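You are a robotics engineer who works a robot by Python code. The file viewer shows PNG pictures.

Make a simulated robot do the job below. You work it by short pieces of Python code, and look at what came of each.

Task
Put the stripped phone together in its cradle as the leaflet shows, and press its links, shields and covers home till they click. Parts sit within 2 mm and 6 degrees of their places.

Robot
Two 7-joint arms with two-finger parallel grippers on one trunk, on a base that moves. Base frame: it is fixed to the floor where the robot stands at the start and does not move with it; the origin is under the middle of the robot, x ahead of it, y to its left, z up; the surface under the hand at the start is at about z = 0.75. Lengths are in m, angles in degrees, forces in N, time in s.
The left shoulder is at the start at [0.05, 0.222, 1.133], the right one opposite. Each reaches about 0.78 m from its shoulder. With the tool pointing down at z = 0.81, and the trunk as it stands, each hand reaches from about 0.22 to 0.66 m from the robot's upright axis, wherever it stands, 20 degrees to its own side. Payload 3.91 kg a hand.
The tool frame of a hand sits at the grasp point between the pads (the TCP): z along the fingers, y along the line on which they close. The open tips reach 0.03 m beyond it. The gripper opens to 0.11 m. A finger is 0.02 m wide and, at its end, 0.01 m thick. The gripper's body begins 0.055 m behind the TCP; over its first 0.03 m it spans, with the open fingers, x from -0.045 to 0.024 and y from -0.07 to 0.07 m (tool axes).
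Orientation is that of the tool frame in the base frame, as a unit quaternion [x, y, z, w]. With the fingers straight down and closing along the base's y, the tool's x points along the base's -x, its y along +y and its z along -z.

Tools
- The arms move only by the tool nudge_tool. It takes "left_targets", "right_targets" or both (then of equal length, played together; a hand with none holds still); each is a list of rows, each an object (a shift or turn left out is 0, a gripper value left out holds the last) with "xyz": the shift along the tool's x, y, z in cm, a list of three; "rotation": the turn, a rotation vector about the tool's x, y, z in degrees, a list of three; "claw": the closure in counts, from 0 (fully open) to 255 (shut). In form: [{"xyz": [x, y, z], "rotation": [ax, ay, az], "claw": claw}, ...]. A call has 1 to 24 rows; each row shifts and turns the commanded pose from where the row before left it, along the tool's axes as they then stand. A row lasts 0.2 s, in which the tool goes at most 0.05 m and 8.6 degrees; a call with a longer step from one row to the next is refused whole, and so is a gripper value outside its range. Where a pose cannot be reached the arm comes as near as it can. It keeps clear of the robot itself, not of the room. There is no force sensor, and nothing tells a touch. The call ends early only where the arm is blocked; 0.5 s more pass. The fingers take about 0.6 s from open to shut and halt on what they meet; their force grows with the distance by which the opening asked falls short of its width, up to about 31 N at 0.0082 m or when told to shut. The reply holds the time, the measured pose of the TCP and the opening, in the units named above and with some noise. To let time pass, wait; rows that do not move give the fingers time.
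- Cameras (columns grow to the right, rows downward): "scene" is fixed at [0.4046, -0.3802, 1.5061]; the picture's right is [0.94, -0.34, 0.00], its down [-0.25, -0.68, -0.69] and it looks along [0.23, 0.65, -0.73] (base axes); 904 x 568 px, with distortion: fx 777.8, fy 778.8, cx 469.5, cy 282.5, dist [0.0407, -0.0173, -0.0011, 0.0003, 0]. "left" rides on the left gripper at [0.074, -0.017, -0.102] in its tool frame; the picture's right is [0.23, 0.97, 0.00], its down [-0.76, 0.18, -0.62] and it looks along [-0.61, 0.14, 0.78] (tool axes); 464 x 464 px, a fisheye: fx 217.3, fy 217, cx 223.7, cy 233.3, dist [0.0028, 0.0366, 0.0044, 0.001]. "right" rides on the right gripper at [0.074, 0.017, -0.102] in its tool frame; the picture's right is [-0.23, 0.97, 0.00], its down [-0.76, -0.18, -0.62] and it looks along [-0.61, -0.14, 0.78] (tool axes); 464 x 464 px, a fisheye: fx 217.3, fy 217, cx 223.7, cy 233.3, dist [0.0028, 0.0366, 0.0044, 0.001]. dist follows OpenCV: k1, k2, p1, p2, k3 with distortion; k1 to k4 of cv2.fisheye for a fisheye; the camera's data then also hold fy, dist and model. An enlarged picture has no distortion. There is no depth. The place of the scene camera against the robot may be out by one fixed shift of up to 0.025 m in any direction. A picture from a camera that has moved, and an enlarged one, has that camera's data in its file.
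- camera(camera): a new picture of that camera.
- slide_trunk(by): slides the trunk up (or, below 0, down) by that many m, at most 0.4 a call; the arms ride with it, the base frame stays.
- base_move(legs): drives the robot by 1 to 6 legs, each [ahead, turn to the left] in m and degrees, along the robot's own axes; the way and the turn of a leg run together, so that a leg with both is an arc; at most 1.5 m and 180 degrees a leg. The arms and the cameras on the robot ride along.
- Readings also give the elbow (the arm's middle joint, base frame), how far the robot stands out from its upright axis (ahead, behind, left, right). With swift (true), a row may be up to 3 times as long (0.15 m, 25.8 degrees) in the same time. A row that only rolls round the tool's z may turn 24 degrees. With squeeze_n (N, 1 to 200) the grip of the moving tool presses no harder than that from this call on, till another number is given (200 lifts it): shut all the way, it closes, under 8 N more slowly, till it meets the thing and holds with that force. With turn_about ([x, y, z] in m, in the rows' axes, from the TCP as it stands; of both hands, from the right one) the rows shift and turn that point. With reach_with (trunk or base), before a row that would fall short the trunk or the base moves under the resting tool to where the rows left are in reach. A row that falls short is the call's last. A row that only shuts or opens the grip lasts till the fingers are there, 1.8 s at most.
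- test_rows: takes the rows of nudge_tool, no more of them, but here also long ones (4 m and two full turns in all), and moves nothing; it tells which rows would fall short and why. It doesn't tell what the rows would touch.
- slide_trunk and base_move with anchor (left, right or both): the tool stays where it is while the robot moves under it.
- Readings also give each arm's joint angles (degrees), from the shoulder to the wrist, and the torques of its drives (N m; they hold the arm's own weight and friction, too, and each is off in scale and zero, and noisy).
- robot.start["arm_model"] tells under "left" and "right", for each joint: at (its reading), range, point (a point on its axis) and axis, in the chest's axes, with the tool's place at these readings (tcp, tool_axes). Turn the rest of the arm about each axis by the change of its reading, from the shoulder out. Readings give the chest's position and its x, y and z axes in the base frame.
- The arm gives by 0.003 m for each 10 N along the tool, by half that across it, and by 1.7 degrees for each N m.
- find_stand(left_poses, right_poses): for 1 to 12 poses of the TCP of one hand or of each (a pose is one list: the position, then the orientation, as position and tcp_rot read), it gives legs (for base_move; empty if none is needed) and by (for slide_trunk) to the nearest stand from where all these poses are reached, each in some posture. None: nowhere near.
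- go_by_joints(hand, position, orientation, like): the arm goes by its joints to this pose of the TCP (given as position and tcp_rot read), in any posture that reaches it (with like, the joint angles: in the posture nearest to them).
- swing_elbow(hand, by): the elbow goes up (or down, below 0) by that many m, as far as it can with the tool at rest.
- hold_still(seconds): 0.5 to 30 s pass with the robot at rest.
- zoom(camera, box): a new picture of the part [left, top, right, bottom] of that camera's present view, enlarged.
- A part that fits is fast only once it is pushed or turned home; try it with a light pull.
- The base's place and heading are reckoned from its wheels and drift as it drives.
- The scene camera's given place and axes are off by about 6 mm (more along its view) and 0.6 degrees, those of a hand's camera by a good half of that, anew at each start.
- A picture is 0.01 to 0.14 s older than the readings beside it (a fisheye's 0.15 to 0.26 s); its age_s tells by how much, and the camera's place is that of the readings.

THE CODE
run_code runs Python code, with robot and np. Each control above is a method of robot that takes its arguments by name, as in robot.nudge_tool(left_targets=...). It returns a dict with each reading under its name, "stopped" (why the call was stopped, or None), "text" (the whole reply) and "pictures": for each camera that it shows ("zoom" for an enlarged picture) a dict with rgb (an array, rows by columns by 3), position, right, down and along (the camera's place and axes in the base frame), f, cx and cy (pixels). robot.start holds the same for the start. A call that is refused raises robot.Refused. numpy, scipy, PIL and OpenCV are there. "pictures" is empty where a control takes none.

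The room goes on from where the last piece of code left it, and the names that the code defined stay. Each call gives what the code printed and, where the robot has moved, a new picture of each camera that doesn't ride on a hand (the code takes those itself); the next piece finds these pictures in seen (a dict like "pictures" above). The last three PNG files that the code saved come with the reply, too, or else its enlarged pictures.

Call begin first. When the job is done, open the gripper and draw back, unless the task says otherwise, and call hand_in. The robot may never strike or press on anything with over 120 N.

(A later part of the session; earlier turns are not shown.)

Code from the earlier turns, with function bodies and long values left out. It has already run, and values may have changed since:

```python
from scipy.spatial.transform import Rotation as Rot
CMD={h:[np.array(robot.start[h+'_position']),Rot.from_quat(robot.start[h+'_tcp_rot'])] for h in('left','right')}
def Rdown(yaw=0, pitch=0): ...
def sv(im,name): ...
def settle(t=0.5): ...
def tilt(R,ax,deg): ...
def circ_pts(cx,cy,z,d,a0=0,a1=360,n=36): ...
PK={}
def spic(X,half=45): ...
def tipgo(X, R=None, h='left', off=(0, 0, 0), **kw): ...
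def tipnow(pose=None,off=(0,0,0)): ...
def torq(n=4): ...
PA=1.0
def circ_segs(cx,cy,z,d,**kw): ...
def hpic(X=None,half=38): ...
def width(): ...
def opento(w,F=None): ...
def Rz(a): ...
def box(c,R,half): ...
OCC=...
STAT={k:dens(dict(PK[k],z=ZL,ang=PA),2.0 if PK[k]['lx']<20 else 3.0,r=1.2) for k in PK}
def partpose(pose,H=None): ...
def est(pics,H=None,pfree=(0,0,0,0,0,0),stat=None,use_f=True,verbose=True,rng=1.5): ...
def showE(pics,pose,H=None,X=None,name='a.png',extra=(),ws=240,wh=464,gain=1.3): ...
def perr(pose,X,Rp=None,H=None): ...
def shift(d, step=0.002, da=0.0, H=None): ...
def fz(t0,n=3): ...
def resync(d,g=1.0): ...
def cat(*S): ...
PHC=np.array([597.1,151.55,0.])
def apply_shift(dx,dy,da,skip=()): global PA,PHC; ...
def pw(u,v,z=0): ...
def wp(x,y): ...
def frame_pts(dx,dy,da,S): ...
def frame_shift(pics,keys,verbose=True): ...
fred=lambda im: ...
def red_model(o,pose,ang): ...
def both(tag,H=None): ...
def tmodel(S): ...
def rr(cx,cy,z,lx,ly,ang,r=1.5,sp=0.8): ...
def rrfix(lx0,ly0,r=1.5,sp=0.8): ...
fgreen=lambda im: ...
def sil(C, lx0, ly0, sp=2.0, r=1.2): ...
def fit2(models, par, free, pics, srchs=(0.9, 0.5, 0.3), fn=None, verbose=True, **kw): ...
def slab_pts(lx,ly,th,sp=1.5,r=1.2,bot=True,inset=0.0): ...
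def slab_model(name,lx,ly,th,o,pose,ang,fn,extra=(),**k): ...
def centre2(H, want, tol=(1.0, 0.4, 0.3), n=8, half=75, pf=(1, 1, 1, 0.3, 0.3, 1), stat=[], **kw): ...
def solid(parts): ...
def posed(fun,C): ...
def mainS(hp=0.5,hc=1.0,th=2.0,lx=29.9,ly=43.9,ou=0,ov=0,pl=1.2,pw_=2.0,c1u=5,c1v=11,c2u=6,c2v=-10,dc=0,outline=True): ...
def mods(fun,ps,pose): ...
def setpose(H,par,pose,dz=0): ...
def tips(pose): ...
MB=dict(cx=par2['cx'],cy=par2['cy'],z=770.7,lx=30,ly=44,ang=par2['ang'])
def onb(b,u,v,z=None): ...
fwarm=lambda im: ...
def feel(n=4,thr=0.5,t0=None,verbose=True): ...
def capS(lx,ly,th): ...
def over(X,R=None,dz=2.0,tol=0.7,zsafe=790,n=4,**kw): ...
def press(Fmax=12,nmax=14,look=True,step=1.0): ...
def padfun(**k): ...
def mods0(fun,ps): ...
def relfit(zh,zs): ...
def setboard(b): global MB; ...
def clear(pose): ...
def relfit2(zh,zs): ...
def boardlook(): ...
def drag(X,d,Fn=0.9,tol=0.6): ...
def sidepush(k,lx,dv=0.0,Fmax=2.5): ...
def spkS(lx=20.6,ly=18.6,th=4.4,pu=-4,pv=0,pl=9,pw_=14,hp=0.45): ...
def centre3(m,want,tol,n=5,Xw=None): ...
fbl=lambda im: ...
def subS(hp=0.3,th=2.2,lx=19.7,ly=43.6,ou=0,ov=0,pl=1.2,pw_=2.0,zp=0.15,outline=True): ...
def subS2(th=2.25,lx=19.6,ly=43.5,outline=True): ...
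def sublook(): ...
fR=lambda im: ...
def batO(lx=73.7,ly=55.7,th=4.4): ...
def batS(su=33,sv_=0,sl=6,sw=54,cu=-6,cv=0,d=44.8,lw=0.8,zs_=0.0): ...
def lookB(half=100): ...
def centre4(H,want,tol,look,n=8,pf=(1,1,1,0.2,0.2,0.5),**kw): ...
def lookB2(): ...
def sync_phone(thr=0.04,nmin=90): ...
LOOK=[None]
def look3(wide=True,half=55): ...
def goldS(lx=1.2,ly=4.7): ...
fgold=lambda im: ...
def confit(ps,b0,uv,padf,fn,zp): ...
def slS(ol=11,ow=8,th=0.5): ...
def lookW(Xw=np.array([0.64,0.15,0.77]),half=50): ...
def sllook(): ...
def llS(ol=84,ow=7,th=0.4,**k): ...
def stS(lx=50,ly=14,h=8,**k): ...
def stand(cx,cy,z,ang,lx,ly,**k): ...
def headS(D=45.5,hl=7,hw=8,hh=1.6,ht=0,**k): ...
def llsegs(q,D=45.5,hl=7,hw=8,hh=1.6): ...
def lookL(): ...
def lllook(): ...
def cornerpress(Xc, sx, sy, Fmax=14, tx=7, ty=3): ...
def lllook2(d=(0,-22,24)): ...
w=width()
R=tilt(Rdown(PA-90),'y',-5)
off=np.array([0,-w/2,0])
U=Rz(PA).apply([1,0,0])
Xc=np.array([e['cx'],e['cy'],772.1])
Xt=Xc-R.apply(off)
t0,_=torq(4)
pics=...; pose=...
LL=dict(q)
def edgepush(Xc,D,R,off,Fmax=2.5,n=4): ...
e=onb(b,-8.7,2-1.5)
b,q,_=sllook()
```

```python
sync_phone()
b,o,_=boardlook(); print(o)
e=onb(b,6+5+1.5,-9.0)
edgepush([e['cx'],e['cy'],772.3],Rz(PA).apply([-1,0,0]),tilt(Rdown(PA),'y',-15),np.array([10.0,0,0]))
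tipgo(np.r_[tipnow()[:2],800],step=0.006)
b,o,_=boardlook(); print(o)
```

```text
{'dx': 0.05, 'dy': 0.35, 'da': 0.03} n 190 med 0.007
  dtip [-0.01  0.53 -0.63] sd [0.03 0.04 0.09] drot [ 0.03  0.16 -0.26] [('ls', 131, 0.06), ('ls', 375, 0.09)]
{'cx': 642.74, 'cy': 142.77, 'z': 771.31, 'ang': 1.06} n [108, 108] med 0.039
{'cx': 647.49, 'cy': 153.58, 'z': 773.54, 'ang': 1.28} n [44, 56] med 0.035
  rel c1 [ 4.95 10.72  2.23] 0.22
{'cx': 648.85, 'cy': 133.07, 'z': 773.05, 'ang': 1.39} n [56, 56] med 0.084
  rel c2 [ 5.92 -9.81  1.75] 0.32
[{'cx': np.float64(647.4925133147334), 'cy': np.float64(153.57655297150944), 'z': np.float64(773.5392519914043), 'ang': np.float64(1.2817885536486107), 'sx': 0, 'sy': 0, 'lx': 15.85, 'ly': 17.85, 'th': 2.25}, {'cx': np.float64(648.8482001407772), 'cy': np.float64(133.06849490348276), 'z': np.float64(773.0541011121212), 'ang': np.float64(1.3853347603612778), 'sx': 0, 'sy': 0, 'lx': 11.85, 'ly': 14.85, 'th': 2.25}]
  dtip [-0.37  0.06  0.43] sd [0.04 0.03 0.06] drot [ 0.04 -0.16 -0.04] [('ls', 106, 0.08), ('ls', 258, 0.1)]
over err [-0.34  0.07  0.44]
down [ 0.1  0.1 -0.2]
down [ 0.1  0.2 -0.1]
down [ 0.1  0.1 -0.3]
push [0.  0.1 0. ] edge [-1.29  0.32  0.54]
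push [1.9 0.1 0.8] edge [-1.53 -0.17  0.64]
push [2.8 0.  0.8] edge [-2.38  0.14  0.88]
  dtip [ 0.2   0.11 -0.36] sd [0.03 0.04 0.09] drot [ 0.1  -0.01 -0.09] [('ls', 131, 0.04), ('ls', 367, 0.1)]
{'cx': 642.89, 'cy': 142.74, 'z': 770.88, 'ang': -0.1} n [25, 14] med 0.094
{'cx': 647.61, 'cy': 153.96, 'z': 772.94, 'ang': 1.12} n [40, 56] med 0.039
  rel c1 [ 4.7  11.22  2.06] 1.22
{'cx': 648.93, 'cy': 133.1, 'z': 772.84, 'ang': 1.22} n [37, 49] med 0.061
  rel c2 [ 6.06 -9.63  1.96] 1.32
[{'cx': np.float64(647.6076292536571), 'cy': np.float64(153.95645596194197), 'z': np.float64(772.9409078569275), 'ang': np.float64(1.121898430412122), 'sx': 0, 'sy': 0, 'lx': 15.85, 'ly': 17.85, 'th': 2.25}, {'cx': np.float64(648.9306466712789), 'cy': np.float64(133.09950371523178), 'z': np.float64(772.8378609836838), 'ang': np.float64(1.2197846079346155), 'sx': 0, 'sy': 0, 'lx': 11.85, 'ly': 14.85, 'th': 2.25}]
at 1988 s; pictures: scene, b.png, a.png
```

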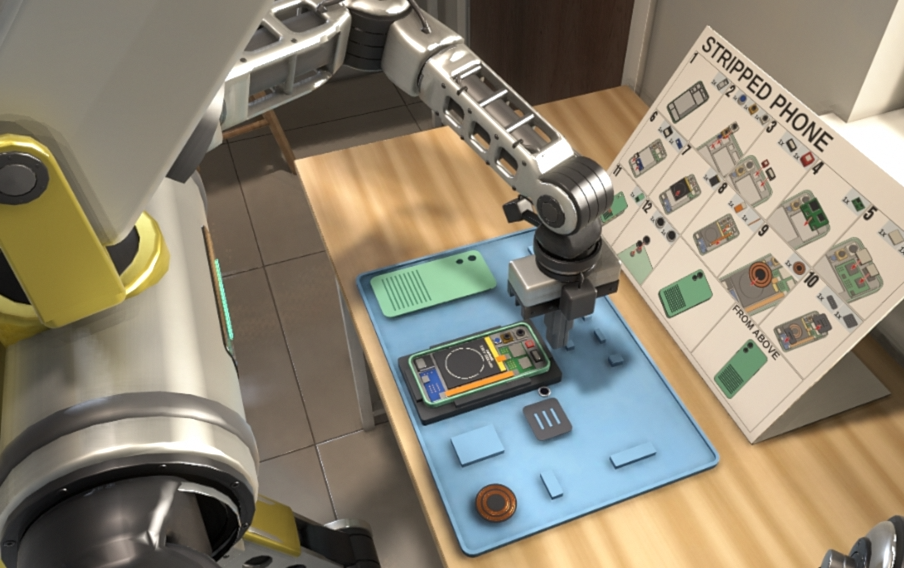

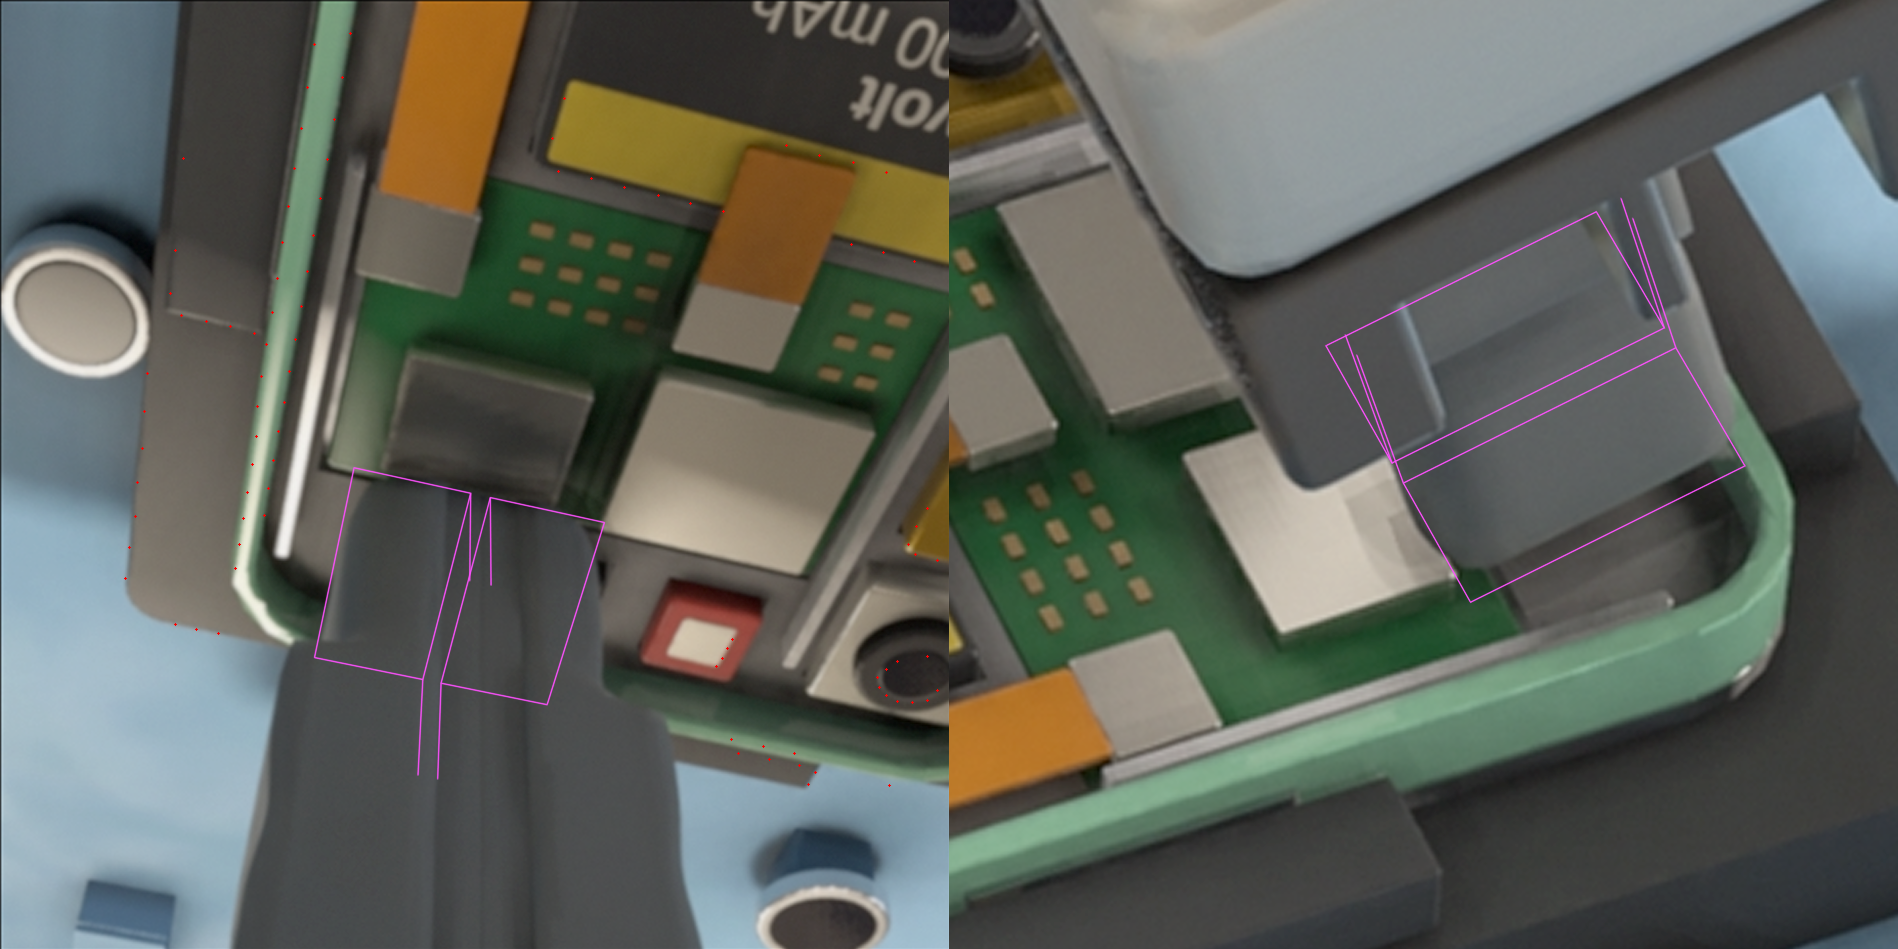

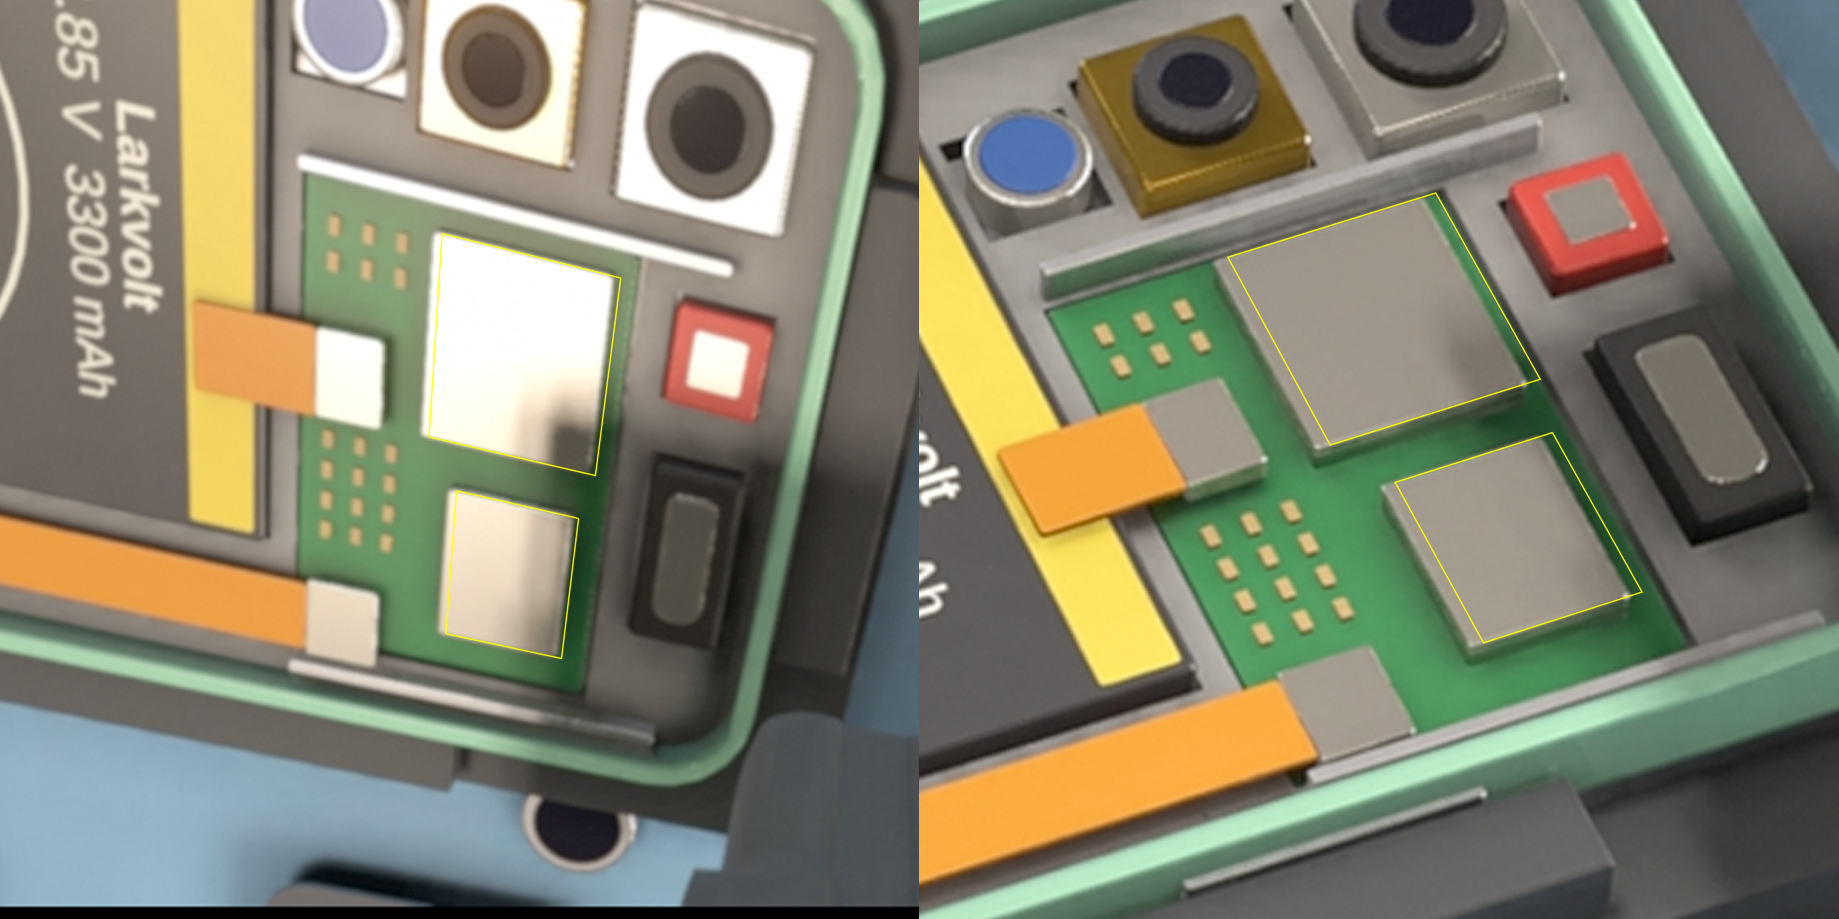

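```python
sync_phone(); sync_phone(); print(PHC,PA)
MB['cx']-=0.4
b,o,(zh,zs)=boardlook()
zc=spic(np.array([0.552,-0.0167,0.7615]),40); zu=spic(np.array([0.6444,0.0594,0.7615]),50)
sv(np.hstack([zc['rgb'],zu['rgb']]),'b.png')
```

```text
{'dx': -0.58, 'dy': -0.02, 'da': -0.1} n 229 med 0.006
{'dx': -0.0, 'dy': 0.0, 'da': -0.0} n 230 med 0.007
[597.05 151.66   0.  ] 0.9457545507236307
  dtip [-0.13  0.6   0.55] sd [0.03 0.05 0.11] drot [-0.21  0.01 -0.08] [('ls', 126, 0.09), ('ls', 331, 0.08)]
{'cx': 641.62, 'cy': 142.66, 'z': 771.4, 'ang': 0.94} n [108, 108] med 0.027
{'cx': 647.19, 'cy': 153.77, 'z': 773.26, 'ang': 1.23} n [42, 56] med 0.044
  rel c1 [ 5.75 11.02  1.86] 0.29
{'cx': 648.53, 'cy': 132.85, 'z': 773.32, 'ang': 1.47} n [39, 52] med 0.056
  rel c2 [ 6.75 -9.92  1.92] 0.53
at 1989 s; pictures: scene, a.png, b.png
```

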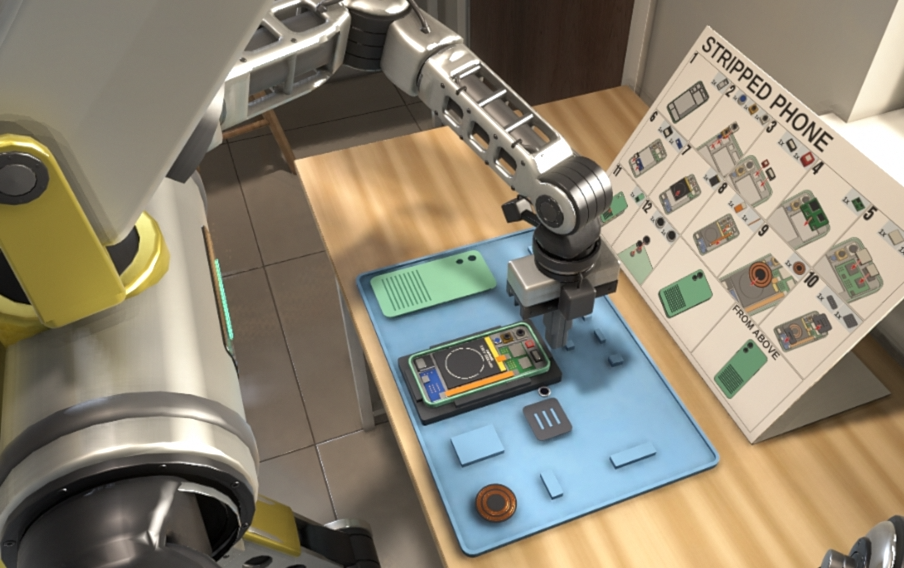

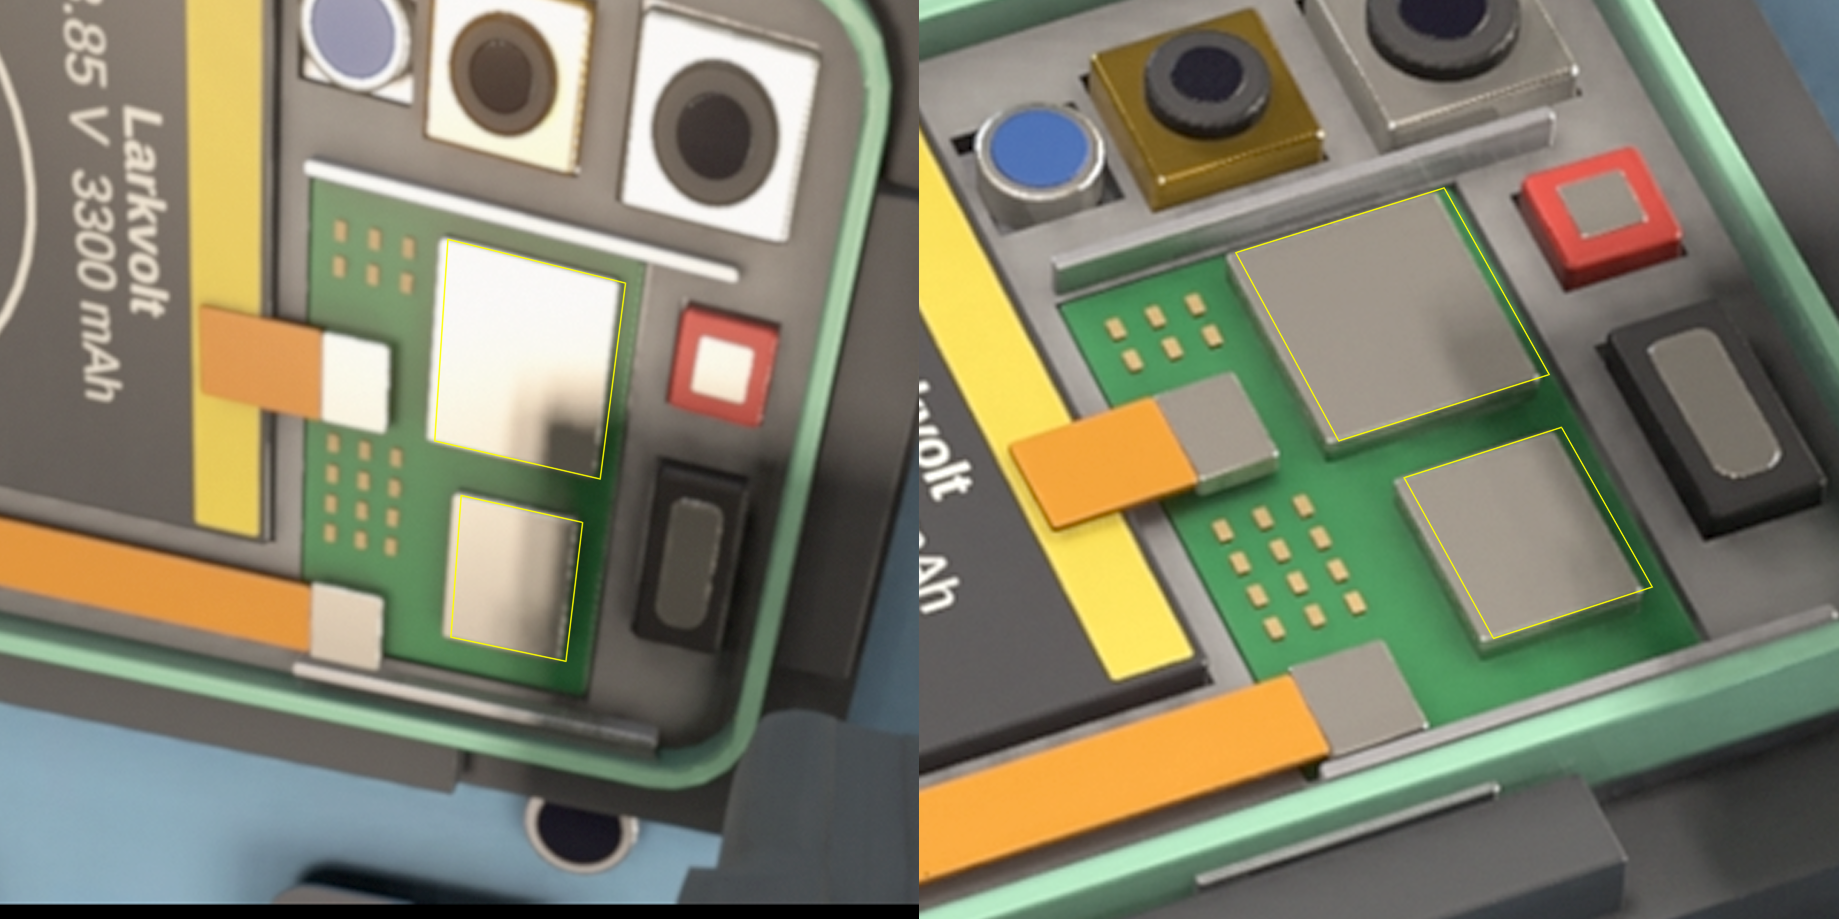

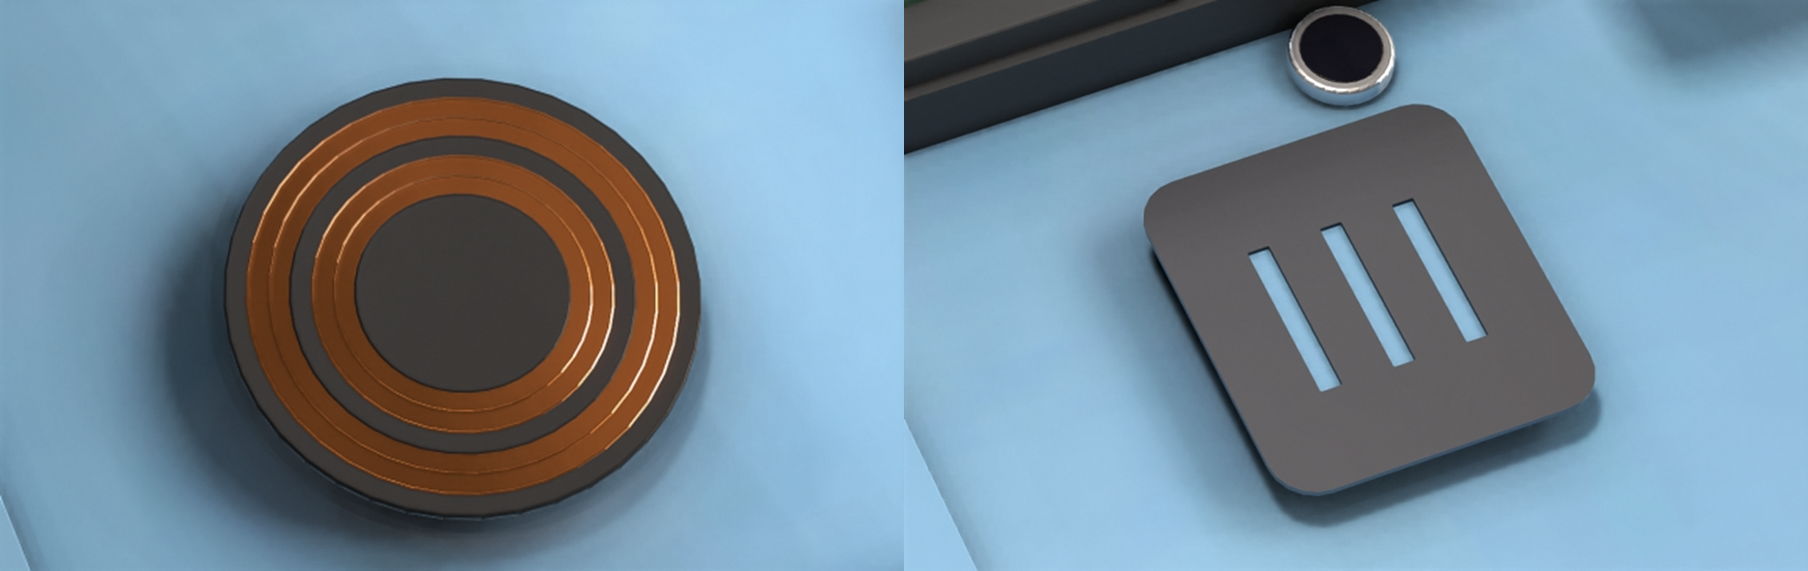

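```python
setboard(b); STAT.pop('mpads',None)
def circs(L,n=48):
    o=[]
    for d,z,sg in L:
        P,N,T=circ_pts(0,0,z,d,n=n); o.append((P,sg*N,T,0*N))
    return cat(*o)
def coilS(d1=40,d2=32,d3=28,d4=20,**k): return circs([(d1,0,-1),(d2,0,1),(d3,0,-1),(d4,0,1)])
par=dict(cx=552,cy=-16.7,z=761.8,ang=0,sx=0,sy=0,d1=40,d2=32,d3=28,d4=20)
qc=fit2(mods0(coilS,[zc]),par,['cx','cy','d1','d2','d3','d4'],[zc],fn=fwarm,srchs=(1.3,0.8,0.4,0.3),tl=0.3)
# battery circle now, seen from the scene camera alone
zb=spic(np.array([0.587,0.157,0.7728]),55)
qb=fit2(mods0(batS,[zb]),dict(PK['BAT'],sx=0,sy=0),['cx','cy','ang'],[zb],fn=fR,srchs=(0.6,0.4,0.3),tl=0.3); print(PK['BAT'])
tipgo(np.r_[tipnow()[:2],805]); tipgo([qc['cx'],qc['cy'],805],Rdown(-89)); opento(50,10); tipgo([qc['cx'],qc['cy'],770],step=0.008); settle()
def lookC():
    X=tipnow()/1000; U=CMD['left'][1]
    return [hpic(X+U.apply([0.003,0,0.003]),65),spic(X+U.apply([0,0,0.003]),60),hpic(X+U.apply([0.09,0.03,0]),150)]
pics=lookC(); pose,_=est(pics,None,use_f=True)
S=[s for d in (44,qc['d1'],qc['d2'],qc['d3'],qc['d4']) for s in circ_segs(qc['cx'],qc['cy'],qc['z'],d)]
showE(pics,pose,None,ws=600,extra=[dict(qc,d=d) for d in (44,qc['d1'],qc['d4'])])
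```

```text
{'cx': 552.23, 'cy': -17.15, 'd1': 39.87, 'd2': 31.88, 'd3': 27.91, 'd4': 19.92} n [192] med 0.015
Traceback (most recent call last):
  File "code190", line 13, in <module>
    qb=fit2(mods0(batS,[zb]),dict(PK['BAT'],sx=0,sy=0),['cx','cy','ang'],[zb],fn=fR,srchs=(0.6,0.4,0.3),tl=0.3); print(PK['BAT'])
  File "code98", line 20, in fit2
    P,N,T=mo(**par); V=vnorm(p['position']*1000,P*1000,N,T); F=find_edges(p,P,V,T,srch,fn=fn,**kw)
          ~~^^^^^^^
  File "code103", line 17, in f
    P,N,T,Fv=fun(**k); R=Rot.from_rotvec(np.radians([sy,-sx,0]))*Rz(ang); P=np.array([cx,cy,z])/1000+R.apply(P)
             ~~~^^^^^
TypeError: batS() got an unexpected keyword argument 'lx'. Did you mean 'lw'?
at 1989 s; pictures: 4472_zoom.png
```

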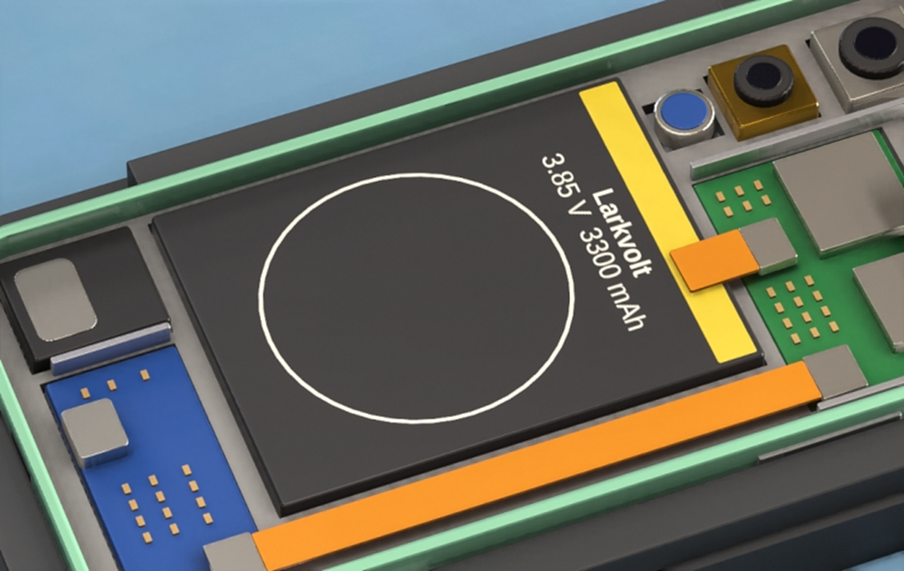

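```python
B0={k:PK['BAT'][k] for k in('cx','cy','z','ang')}
qb=fit2(mods0(batS,[zb]),dict(B0,sx=0,sy=0),['cx','cy','ang'],[zb],fn=fR,srchs=(0.6,0.4,0.3),tl=0.3); print(B0)
P_,N_,T_,_=batS(); STAT['batf']=tmodel((P_,N_,T_))(qb['cx'],qb['cy'],qb['z'],qb['ang']); PK['BAT'].update(cx=qb['cx'],cy=qb['cy'],ang=qb['ang'])
tipgo(np.r_[tipnow()[:2],805]); tipgo([qc['cx'],qc['cy'],805],Rdown(-89)); opento(50,10); tipgo([qc['cx'],qc['cy'],770],step=0.008); settle()
def lookC():
    X=tipnow()/1000; U=CMD['left'][1]
    return [hpic(X+U.apply([0.003,0,0.003]),65),spic(X+U.apply([0,0,0.003]),60),hpic(X+U.apply([0.09,0.03,0]),150)]
pics=lookC(); pose,_=est(pics,None,use_f=True)
showE(pics,pose,None,ws=600,extra=[dict(qc,d=d) for d in (44,qc['d1'],qc['d4'])])
```

```text
{'cx': 586.94, 'cy': 157.67, 'ang': 1.01} n [210] med 0.029
{'cx': np.float64(586.7522484423977), 'cy': np.float64(157.8641481280671), 'z': np.float64(772.7771752354332), 'ang': np.float64(0.7968087985753889)}
  dtip [ 0.41  0.56 -0.17] sd [0.07 0.08 0.17] drot [ 0.11 -0.15 -0.01] [('sf', 8, 0.09), ('ls', 179, 0.06)]
at 1995 s; pictures: scene, a.png
```

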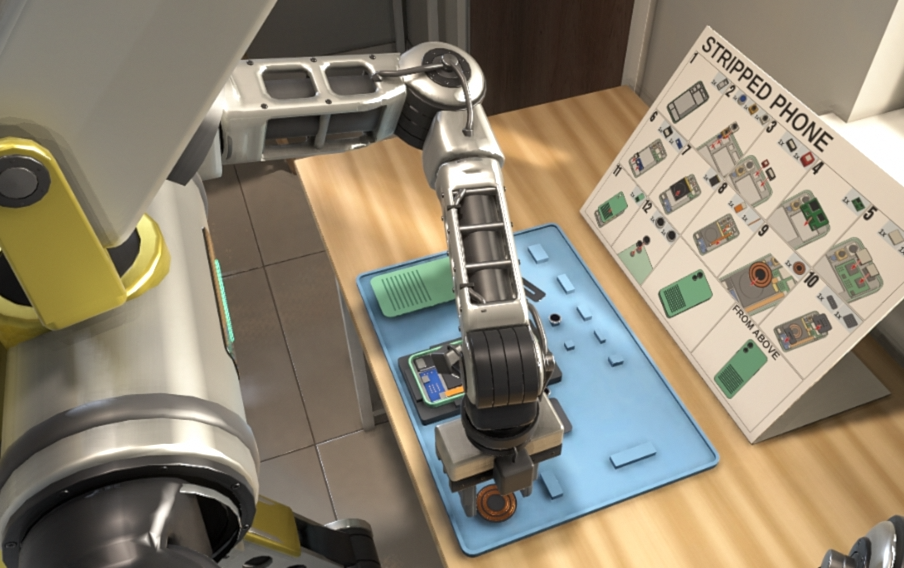

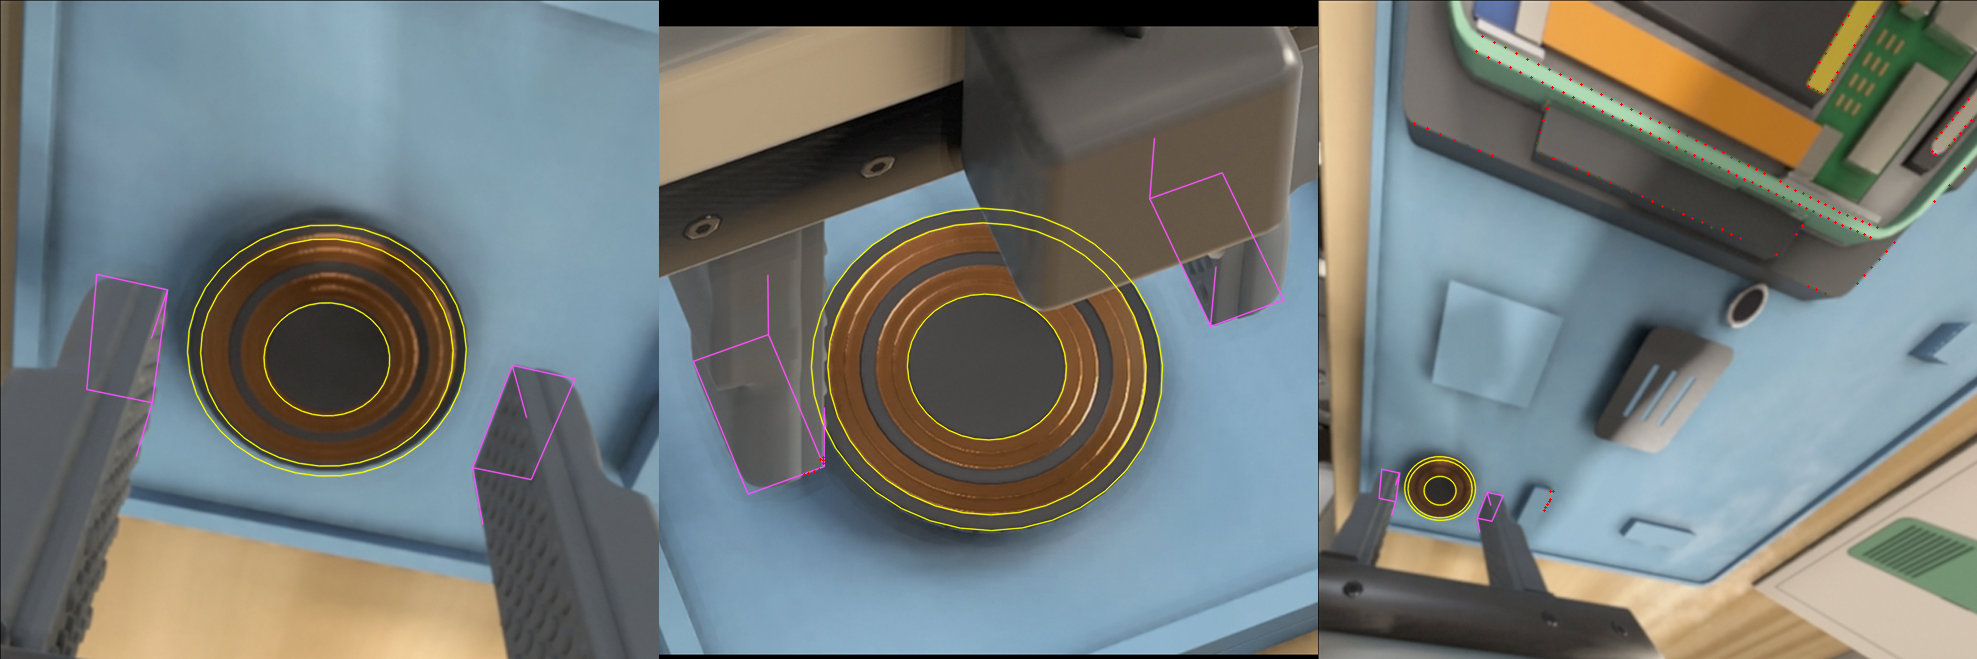

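```python
resync(tipnow(pose)-tipnow(),0.8)
P_,N_,T_,Fv=coilS(39.87,31.88,27.91,19.92)
HC=dict(name='coil',pts=(P_,N_,T_),fn=fwarm,segs=circ_segs(0,0,0,44)+circ_segs(0,0,-1,44)+circ_segs(0,0,0,20),h=1.0,boxes=[([0,0,-0.5],[22,10,0.5]),([0,0,-0.5],[10,22,0.5]),([0,0,-0.5],[17,17,0.5])])
Cc=np.array([qc['cx'],qc['cy'],qc['z']])
tipgo(Cc+[0,0,3],step=0.002); settle()
R=CMD['left'][1]; HC=dict(HC,t=R.inv().apply(Cc-tipnow()),R=R.inv()*Rz(PA))
pics,pose,HC=centre4(HC,(0,0,2.8),(0.3,0.4,0.6),lookC,n=8,pf=(0.5,0.5,0.5,0.1,0.1,0.0),use_f=True)
showE(pics[:2],pose,HC,ws=600,name='a.png'); print(width())
```

```text
0 in tool [-0.31 -0.44  3.69] part [552.39 -16.78 761.07] rel [ 0.13 -0.19  0.93] tool [  0.26   0.03 -88.99] {'lp': 190, 'sf': 8, 'sp': 69, 'ls': 162}
1 in tool [ 0.65 -0.04  2.88] part [552.43 -16.71 760.9 ] rel [ 0.07 -0.28  0.92] tool [  0.28  -0.04 -89.  ] {'lp': 189, 'sf': 8, 'sp': 60, 'ls': 156}
2 in tool [-0.38 -0.24  2.8 ] part [552.43 -16.69 760.88] rel [ 0.1  -0.29  0.92] tool [  0.29  -0.02 -89.  ] {'lp': 191, 'sf': 8, 'sp': 69, 'ls': 163}
3 in tool [-0.29 -0.08  3.24] part [552.41 -16.73 760.98] rel [ 0.12 -0.3   0.94] tool [  0.3    0.03 -88.98] {'lp': 192, 'sf': 8, 'sp': 69, 'ls': 159}
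50.2
at 2002 s; pictures: scene, a.png
```

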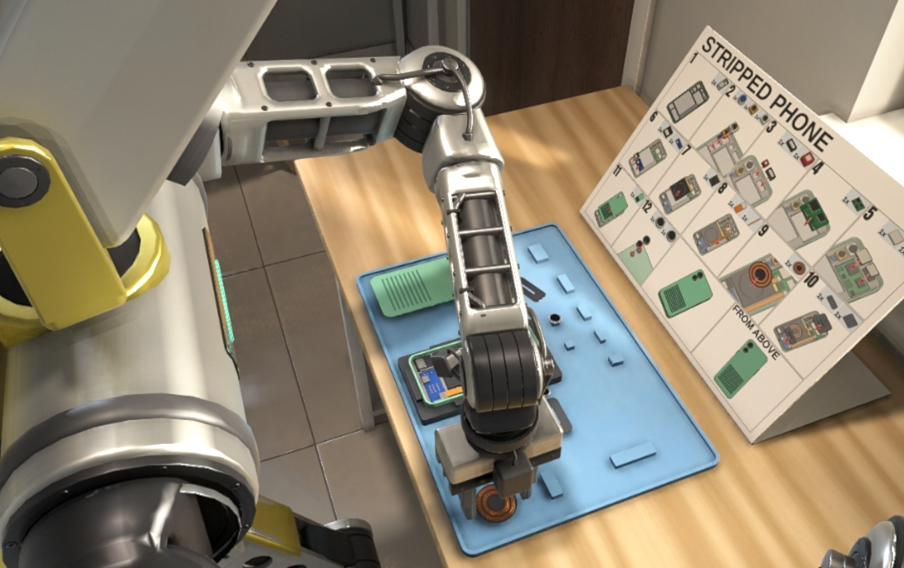

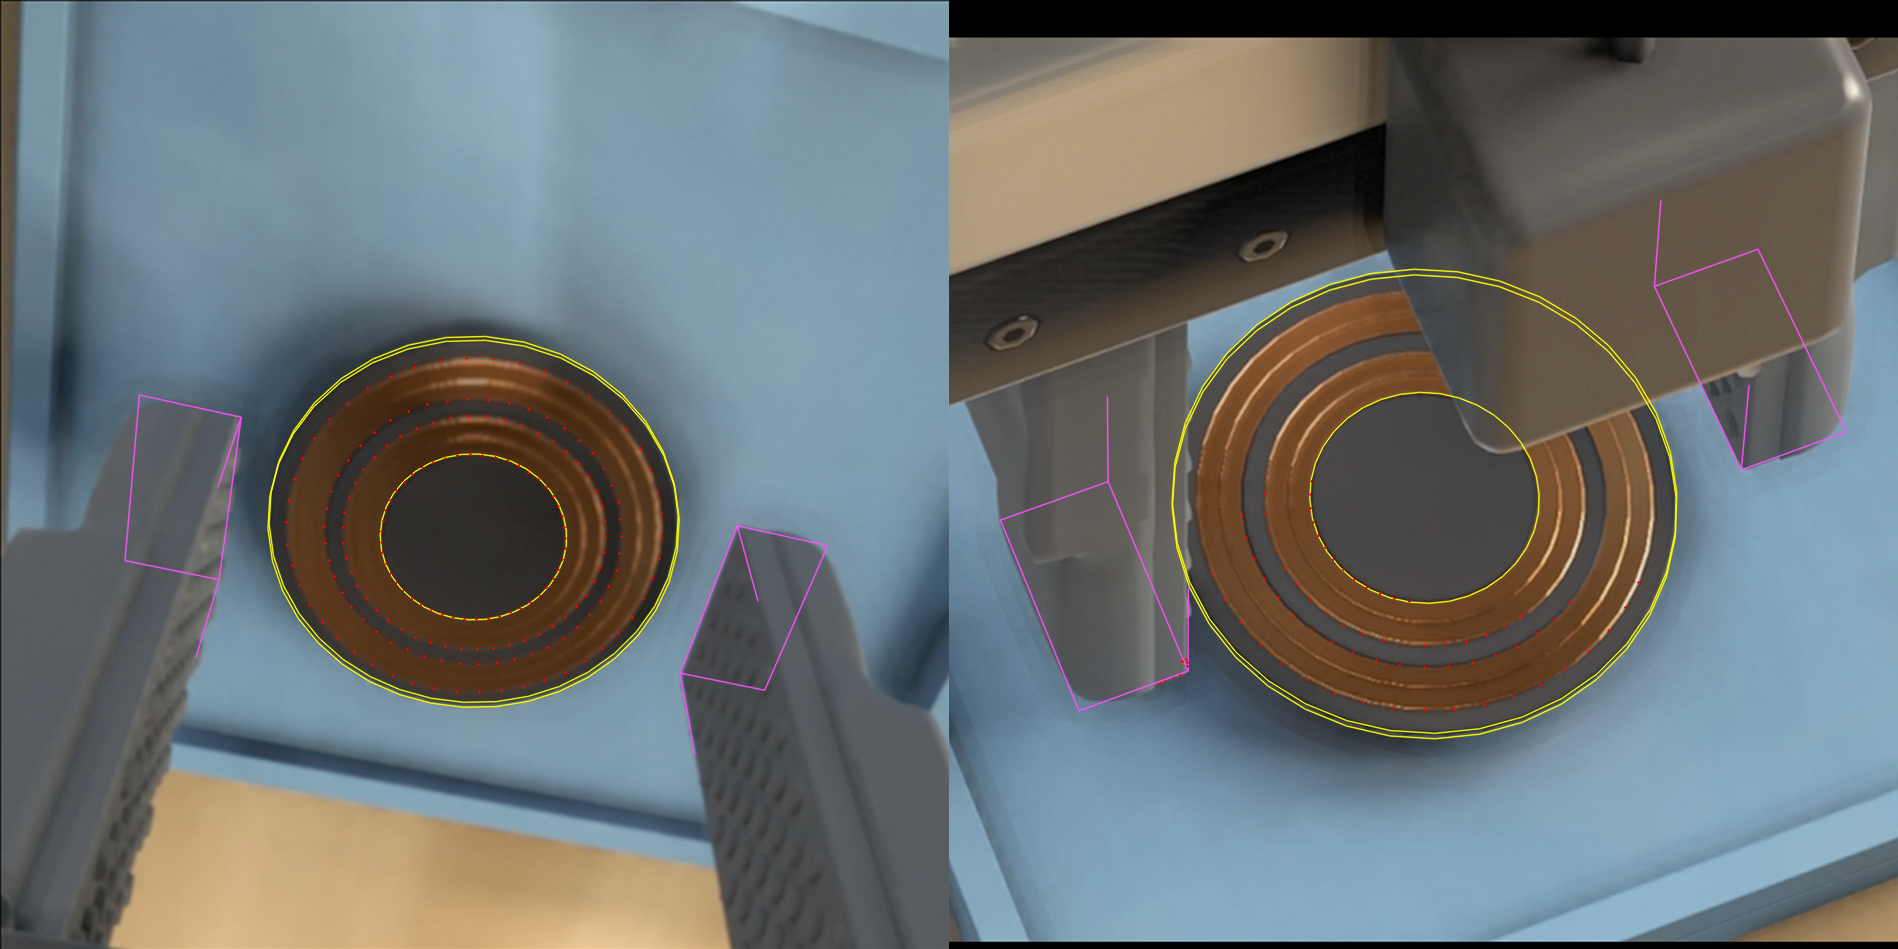

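```python
c,_=partpose(pose,HC); t0,_=torq(3); tz=HC['t'][2]
for i in range(5): shift([0,0,-0.95])
print(fz(t0,2).round(1))
HC=dict(HC,t=HC['t']-[0,0,4.75])
pics=lookC(); pose,HC=est(pics,HC,(0.4,0.4,0.5,0.1,0.1,0),use_f=True); print(partpose(pose,HC)[0])
if -2.3<HC['t'][2]<-1.0 and abs(HC['t'][1])<0.6 and abs(HC['t'][0])<0.7:
    opento(44.6,1); print(width()); opento(39.5,1); settle(); print(width())
    pics=lookC(); pose,HC=est(pics,HC,(0.4,0.4,0.4,1,2,0),use_f=True); c,Rp=partpose(pose,HC); print(c,np.degrees(Rp.as_rotvec()))
    shift([0,0,2.0],0.001); settle(1.0)
    pics=lookC(); pose,HC=est(pics,HC,(0.4,0.4,0.6,1,3,0),use_f=True); c,Rp=partpose(pose,HC); print(c,np.degrees(Rp.as_rotvec()),width())
showE(pics[:2],pose,HC,ws=600,name='a.png')
```

```text
[ 0.2 -0.  -0.1]
  dtip [-0.03  0.07  0.11] sd [0.05 0.08 0.2 ] drot [ 0.14 -0.16 -0.03] [('lp', 189, 0.04), ('sf', 8, 0.09), ('sp', 52, 0.01), ('ls', 150, 0.1), ('lp', 71, 0.13)]
  part in tool [-0.25 -0.01 -1.29] dR [-0.01 -0.03  0.  ] sd [0.04 0.02 0.08 0.09 0.09 0.  ]
[552.43 -16.72 760.91]
44.699999999999996
43.6
  dtip [0.04 0.1  0.11] sd [0.05 0.07 0.18] drot [ 0.11 -0.19 -0.02] [('lp', 191, 0.05), ('sf', 8, 0.12), ('sp', 50, 0.02), ('ls', 150, 0.09), ('lp', 80, 0.12)]
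  part in tool [-0.28 -0.05 -1.23] dR [-0.22 -0.11  0.  ] sd [0.05 0.02 0.09 0.2  0.19 0.  ]
[552.46 -16.73 760.85] [-0.09 -0.55  0.92]
  dtip [-0.06  0.06 -0.17] sd [0.05 0.08 0.19] drot [ 0.01 -0.16 -0.03] [('lp', 185, 0.04), ('sf', 5, 0.05), ('sp', 53, 0.02), ('ls', 156, 0.1), ('lp', 61, 0.11)]
  part in tool [-0.33 -0.05 -1.16] dR [-0.07  0.02  0.  ] sd [0.04 0.02 0.09 0.2  0.18 0.  ]
[552.36 -16.81 762.5 ] [-0.17 -0.59  0.92] 43.6
at 2014 s; pictures: scene, a.png
```

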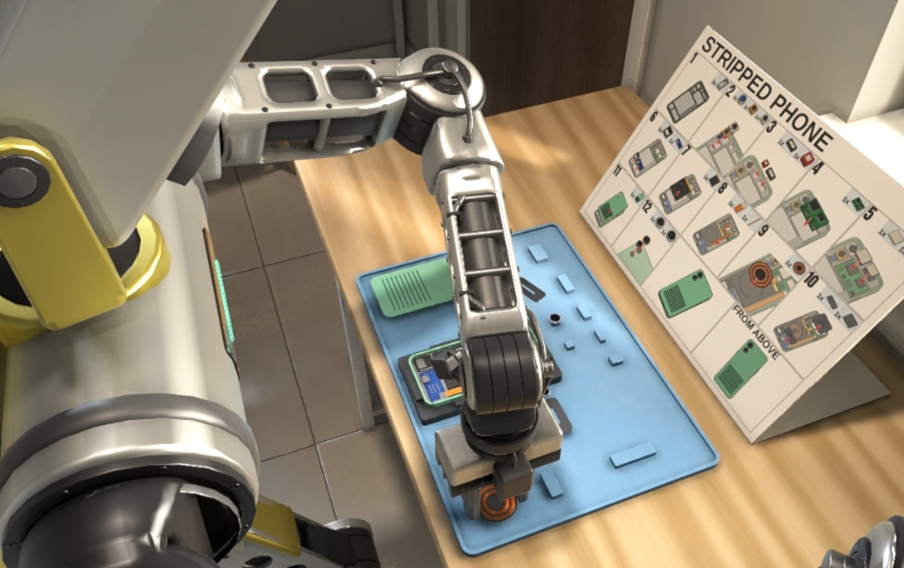

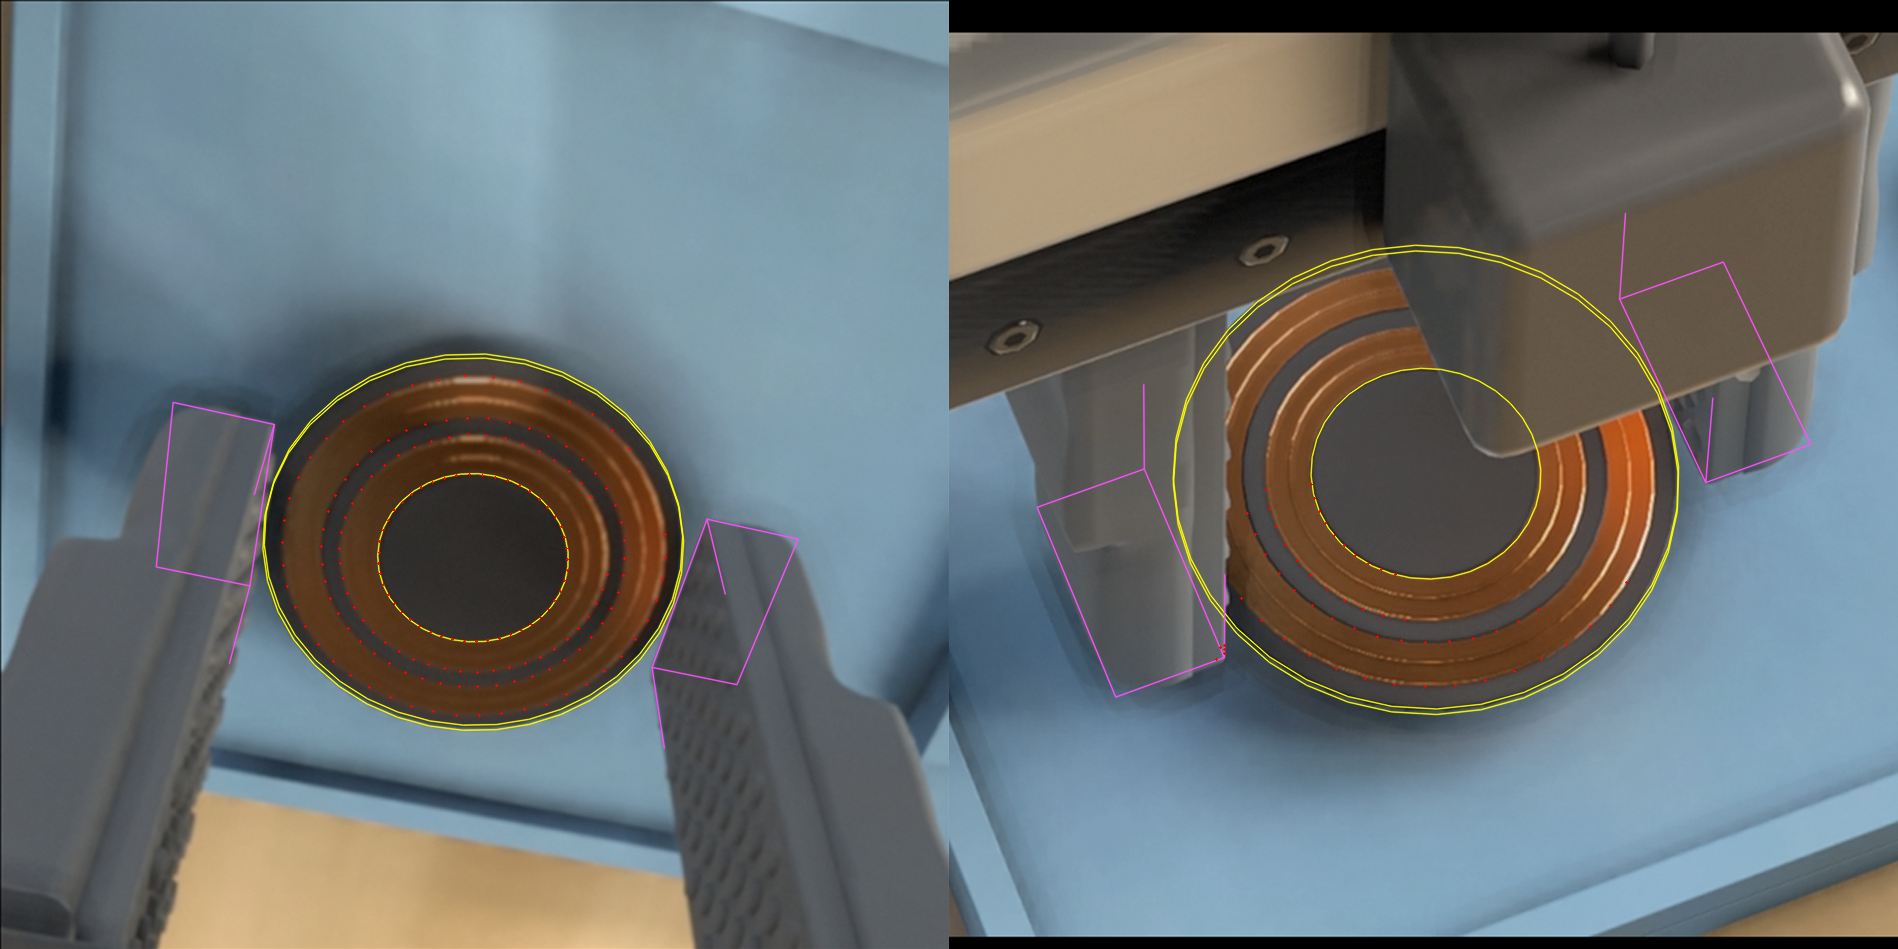

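```python
shift([0,0,3.0],0.002); settle(4.0)
pics=lookC(); pose,HC=est(pics,HC,(0.4,0.4,0.6,1,3,0),use_f=True); c,Rp=partpose(pose,HC); a=np.degrees(Rp.as_rotvec()); print(c,a,width())
if HC['t'][2]<-0.8 and np.abs(a[:2]).max()<2.5:
    HELD=HC; e=onb(qb,-6,0); SEAT=np.array([e['cx'],e['cy'],773.6]); print(SEAT,wp(*SEAT[:2]))
    shift([0,0,24.0],0.005)
    Rs=Rz(PA)*Rot.from_rotvec(np.radians([0,-0.3,0]))
    tipgo(SEAT+[0,0,15],step=0.012); tipgo(SEAT+[0,0,5.5],step=0.003); settle()
    def lookC2():
        X=tipnow()/1000; U=CMD['left'][1]
        return [hpic(X+U.apply([0.008,0,0.003]),70),spic(X+U.apply([0,0,0.003]),60),hpic(X+U.apply([0.012,0.015,0]),130)]
    LOOK[0]=lookC2; BATF=STAT.pop('batf')
    pics=lookC2(); pose,h=est(pics,HELD,(0.3,0.3,0.3,0.5,2,0),use_f=False,rng=2.0); print(perr(pose,SEAT,Rz(PA),h),width())
    showE(pics,pose,h,ws=600,name='a.png')
```

```text
dtip [-0.27 -0.05  0.25] sd [0.04 0.07 0.14] drot [ 0.   -0.12 -0.  ] [('lp', 188, 0.05), ('sf', 5, 0.05), ('sp', 55, 0.02), ('ls', 168, 0.08), ('lp', 62, 0.1)]
  part in tool [-0.34 -0.04 -1.13] dR [-0.12 -0.09  0.  ] sd [0.04 0.02 0.09 0.2  0.19 0.  ]
[552.17 -16.93 765.9 ] [-0.27 -0.67  0.94] 43.6
[580.94 157.57 773.6 ] [-16.01   6.18]
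  dtip [-0.74 -1.14  0.16] sd [0.02 0.02 0.05] drot [ 0.11 -0.17  0.03] [('ls', 132, 0.05), ('lp', 182, 0.05), ('sp', 143, 0.03), ('ls', 250, 0.13), ('lp', 151, 0.13)]
  part in tool [-0.41 -0.07 -0.93] dR [0.4  0.13 0.  ] sd [0.03 0.02 0.05 0.15 0.12 0.  ]
(array([-0.8 , -1.54,  6.58]), array([-0.03, -0.33,  0.03])) 43.6
at 2026 s; pictures: scene, a.png
```

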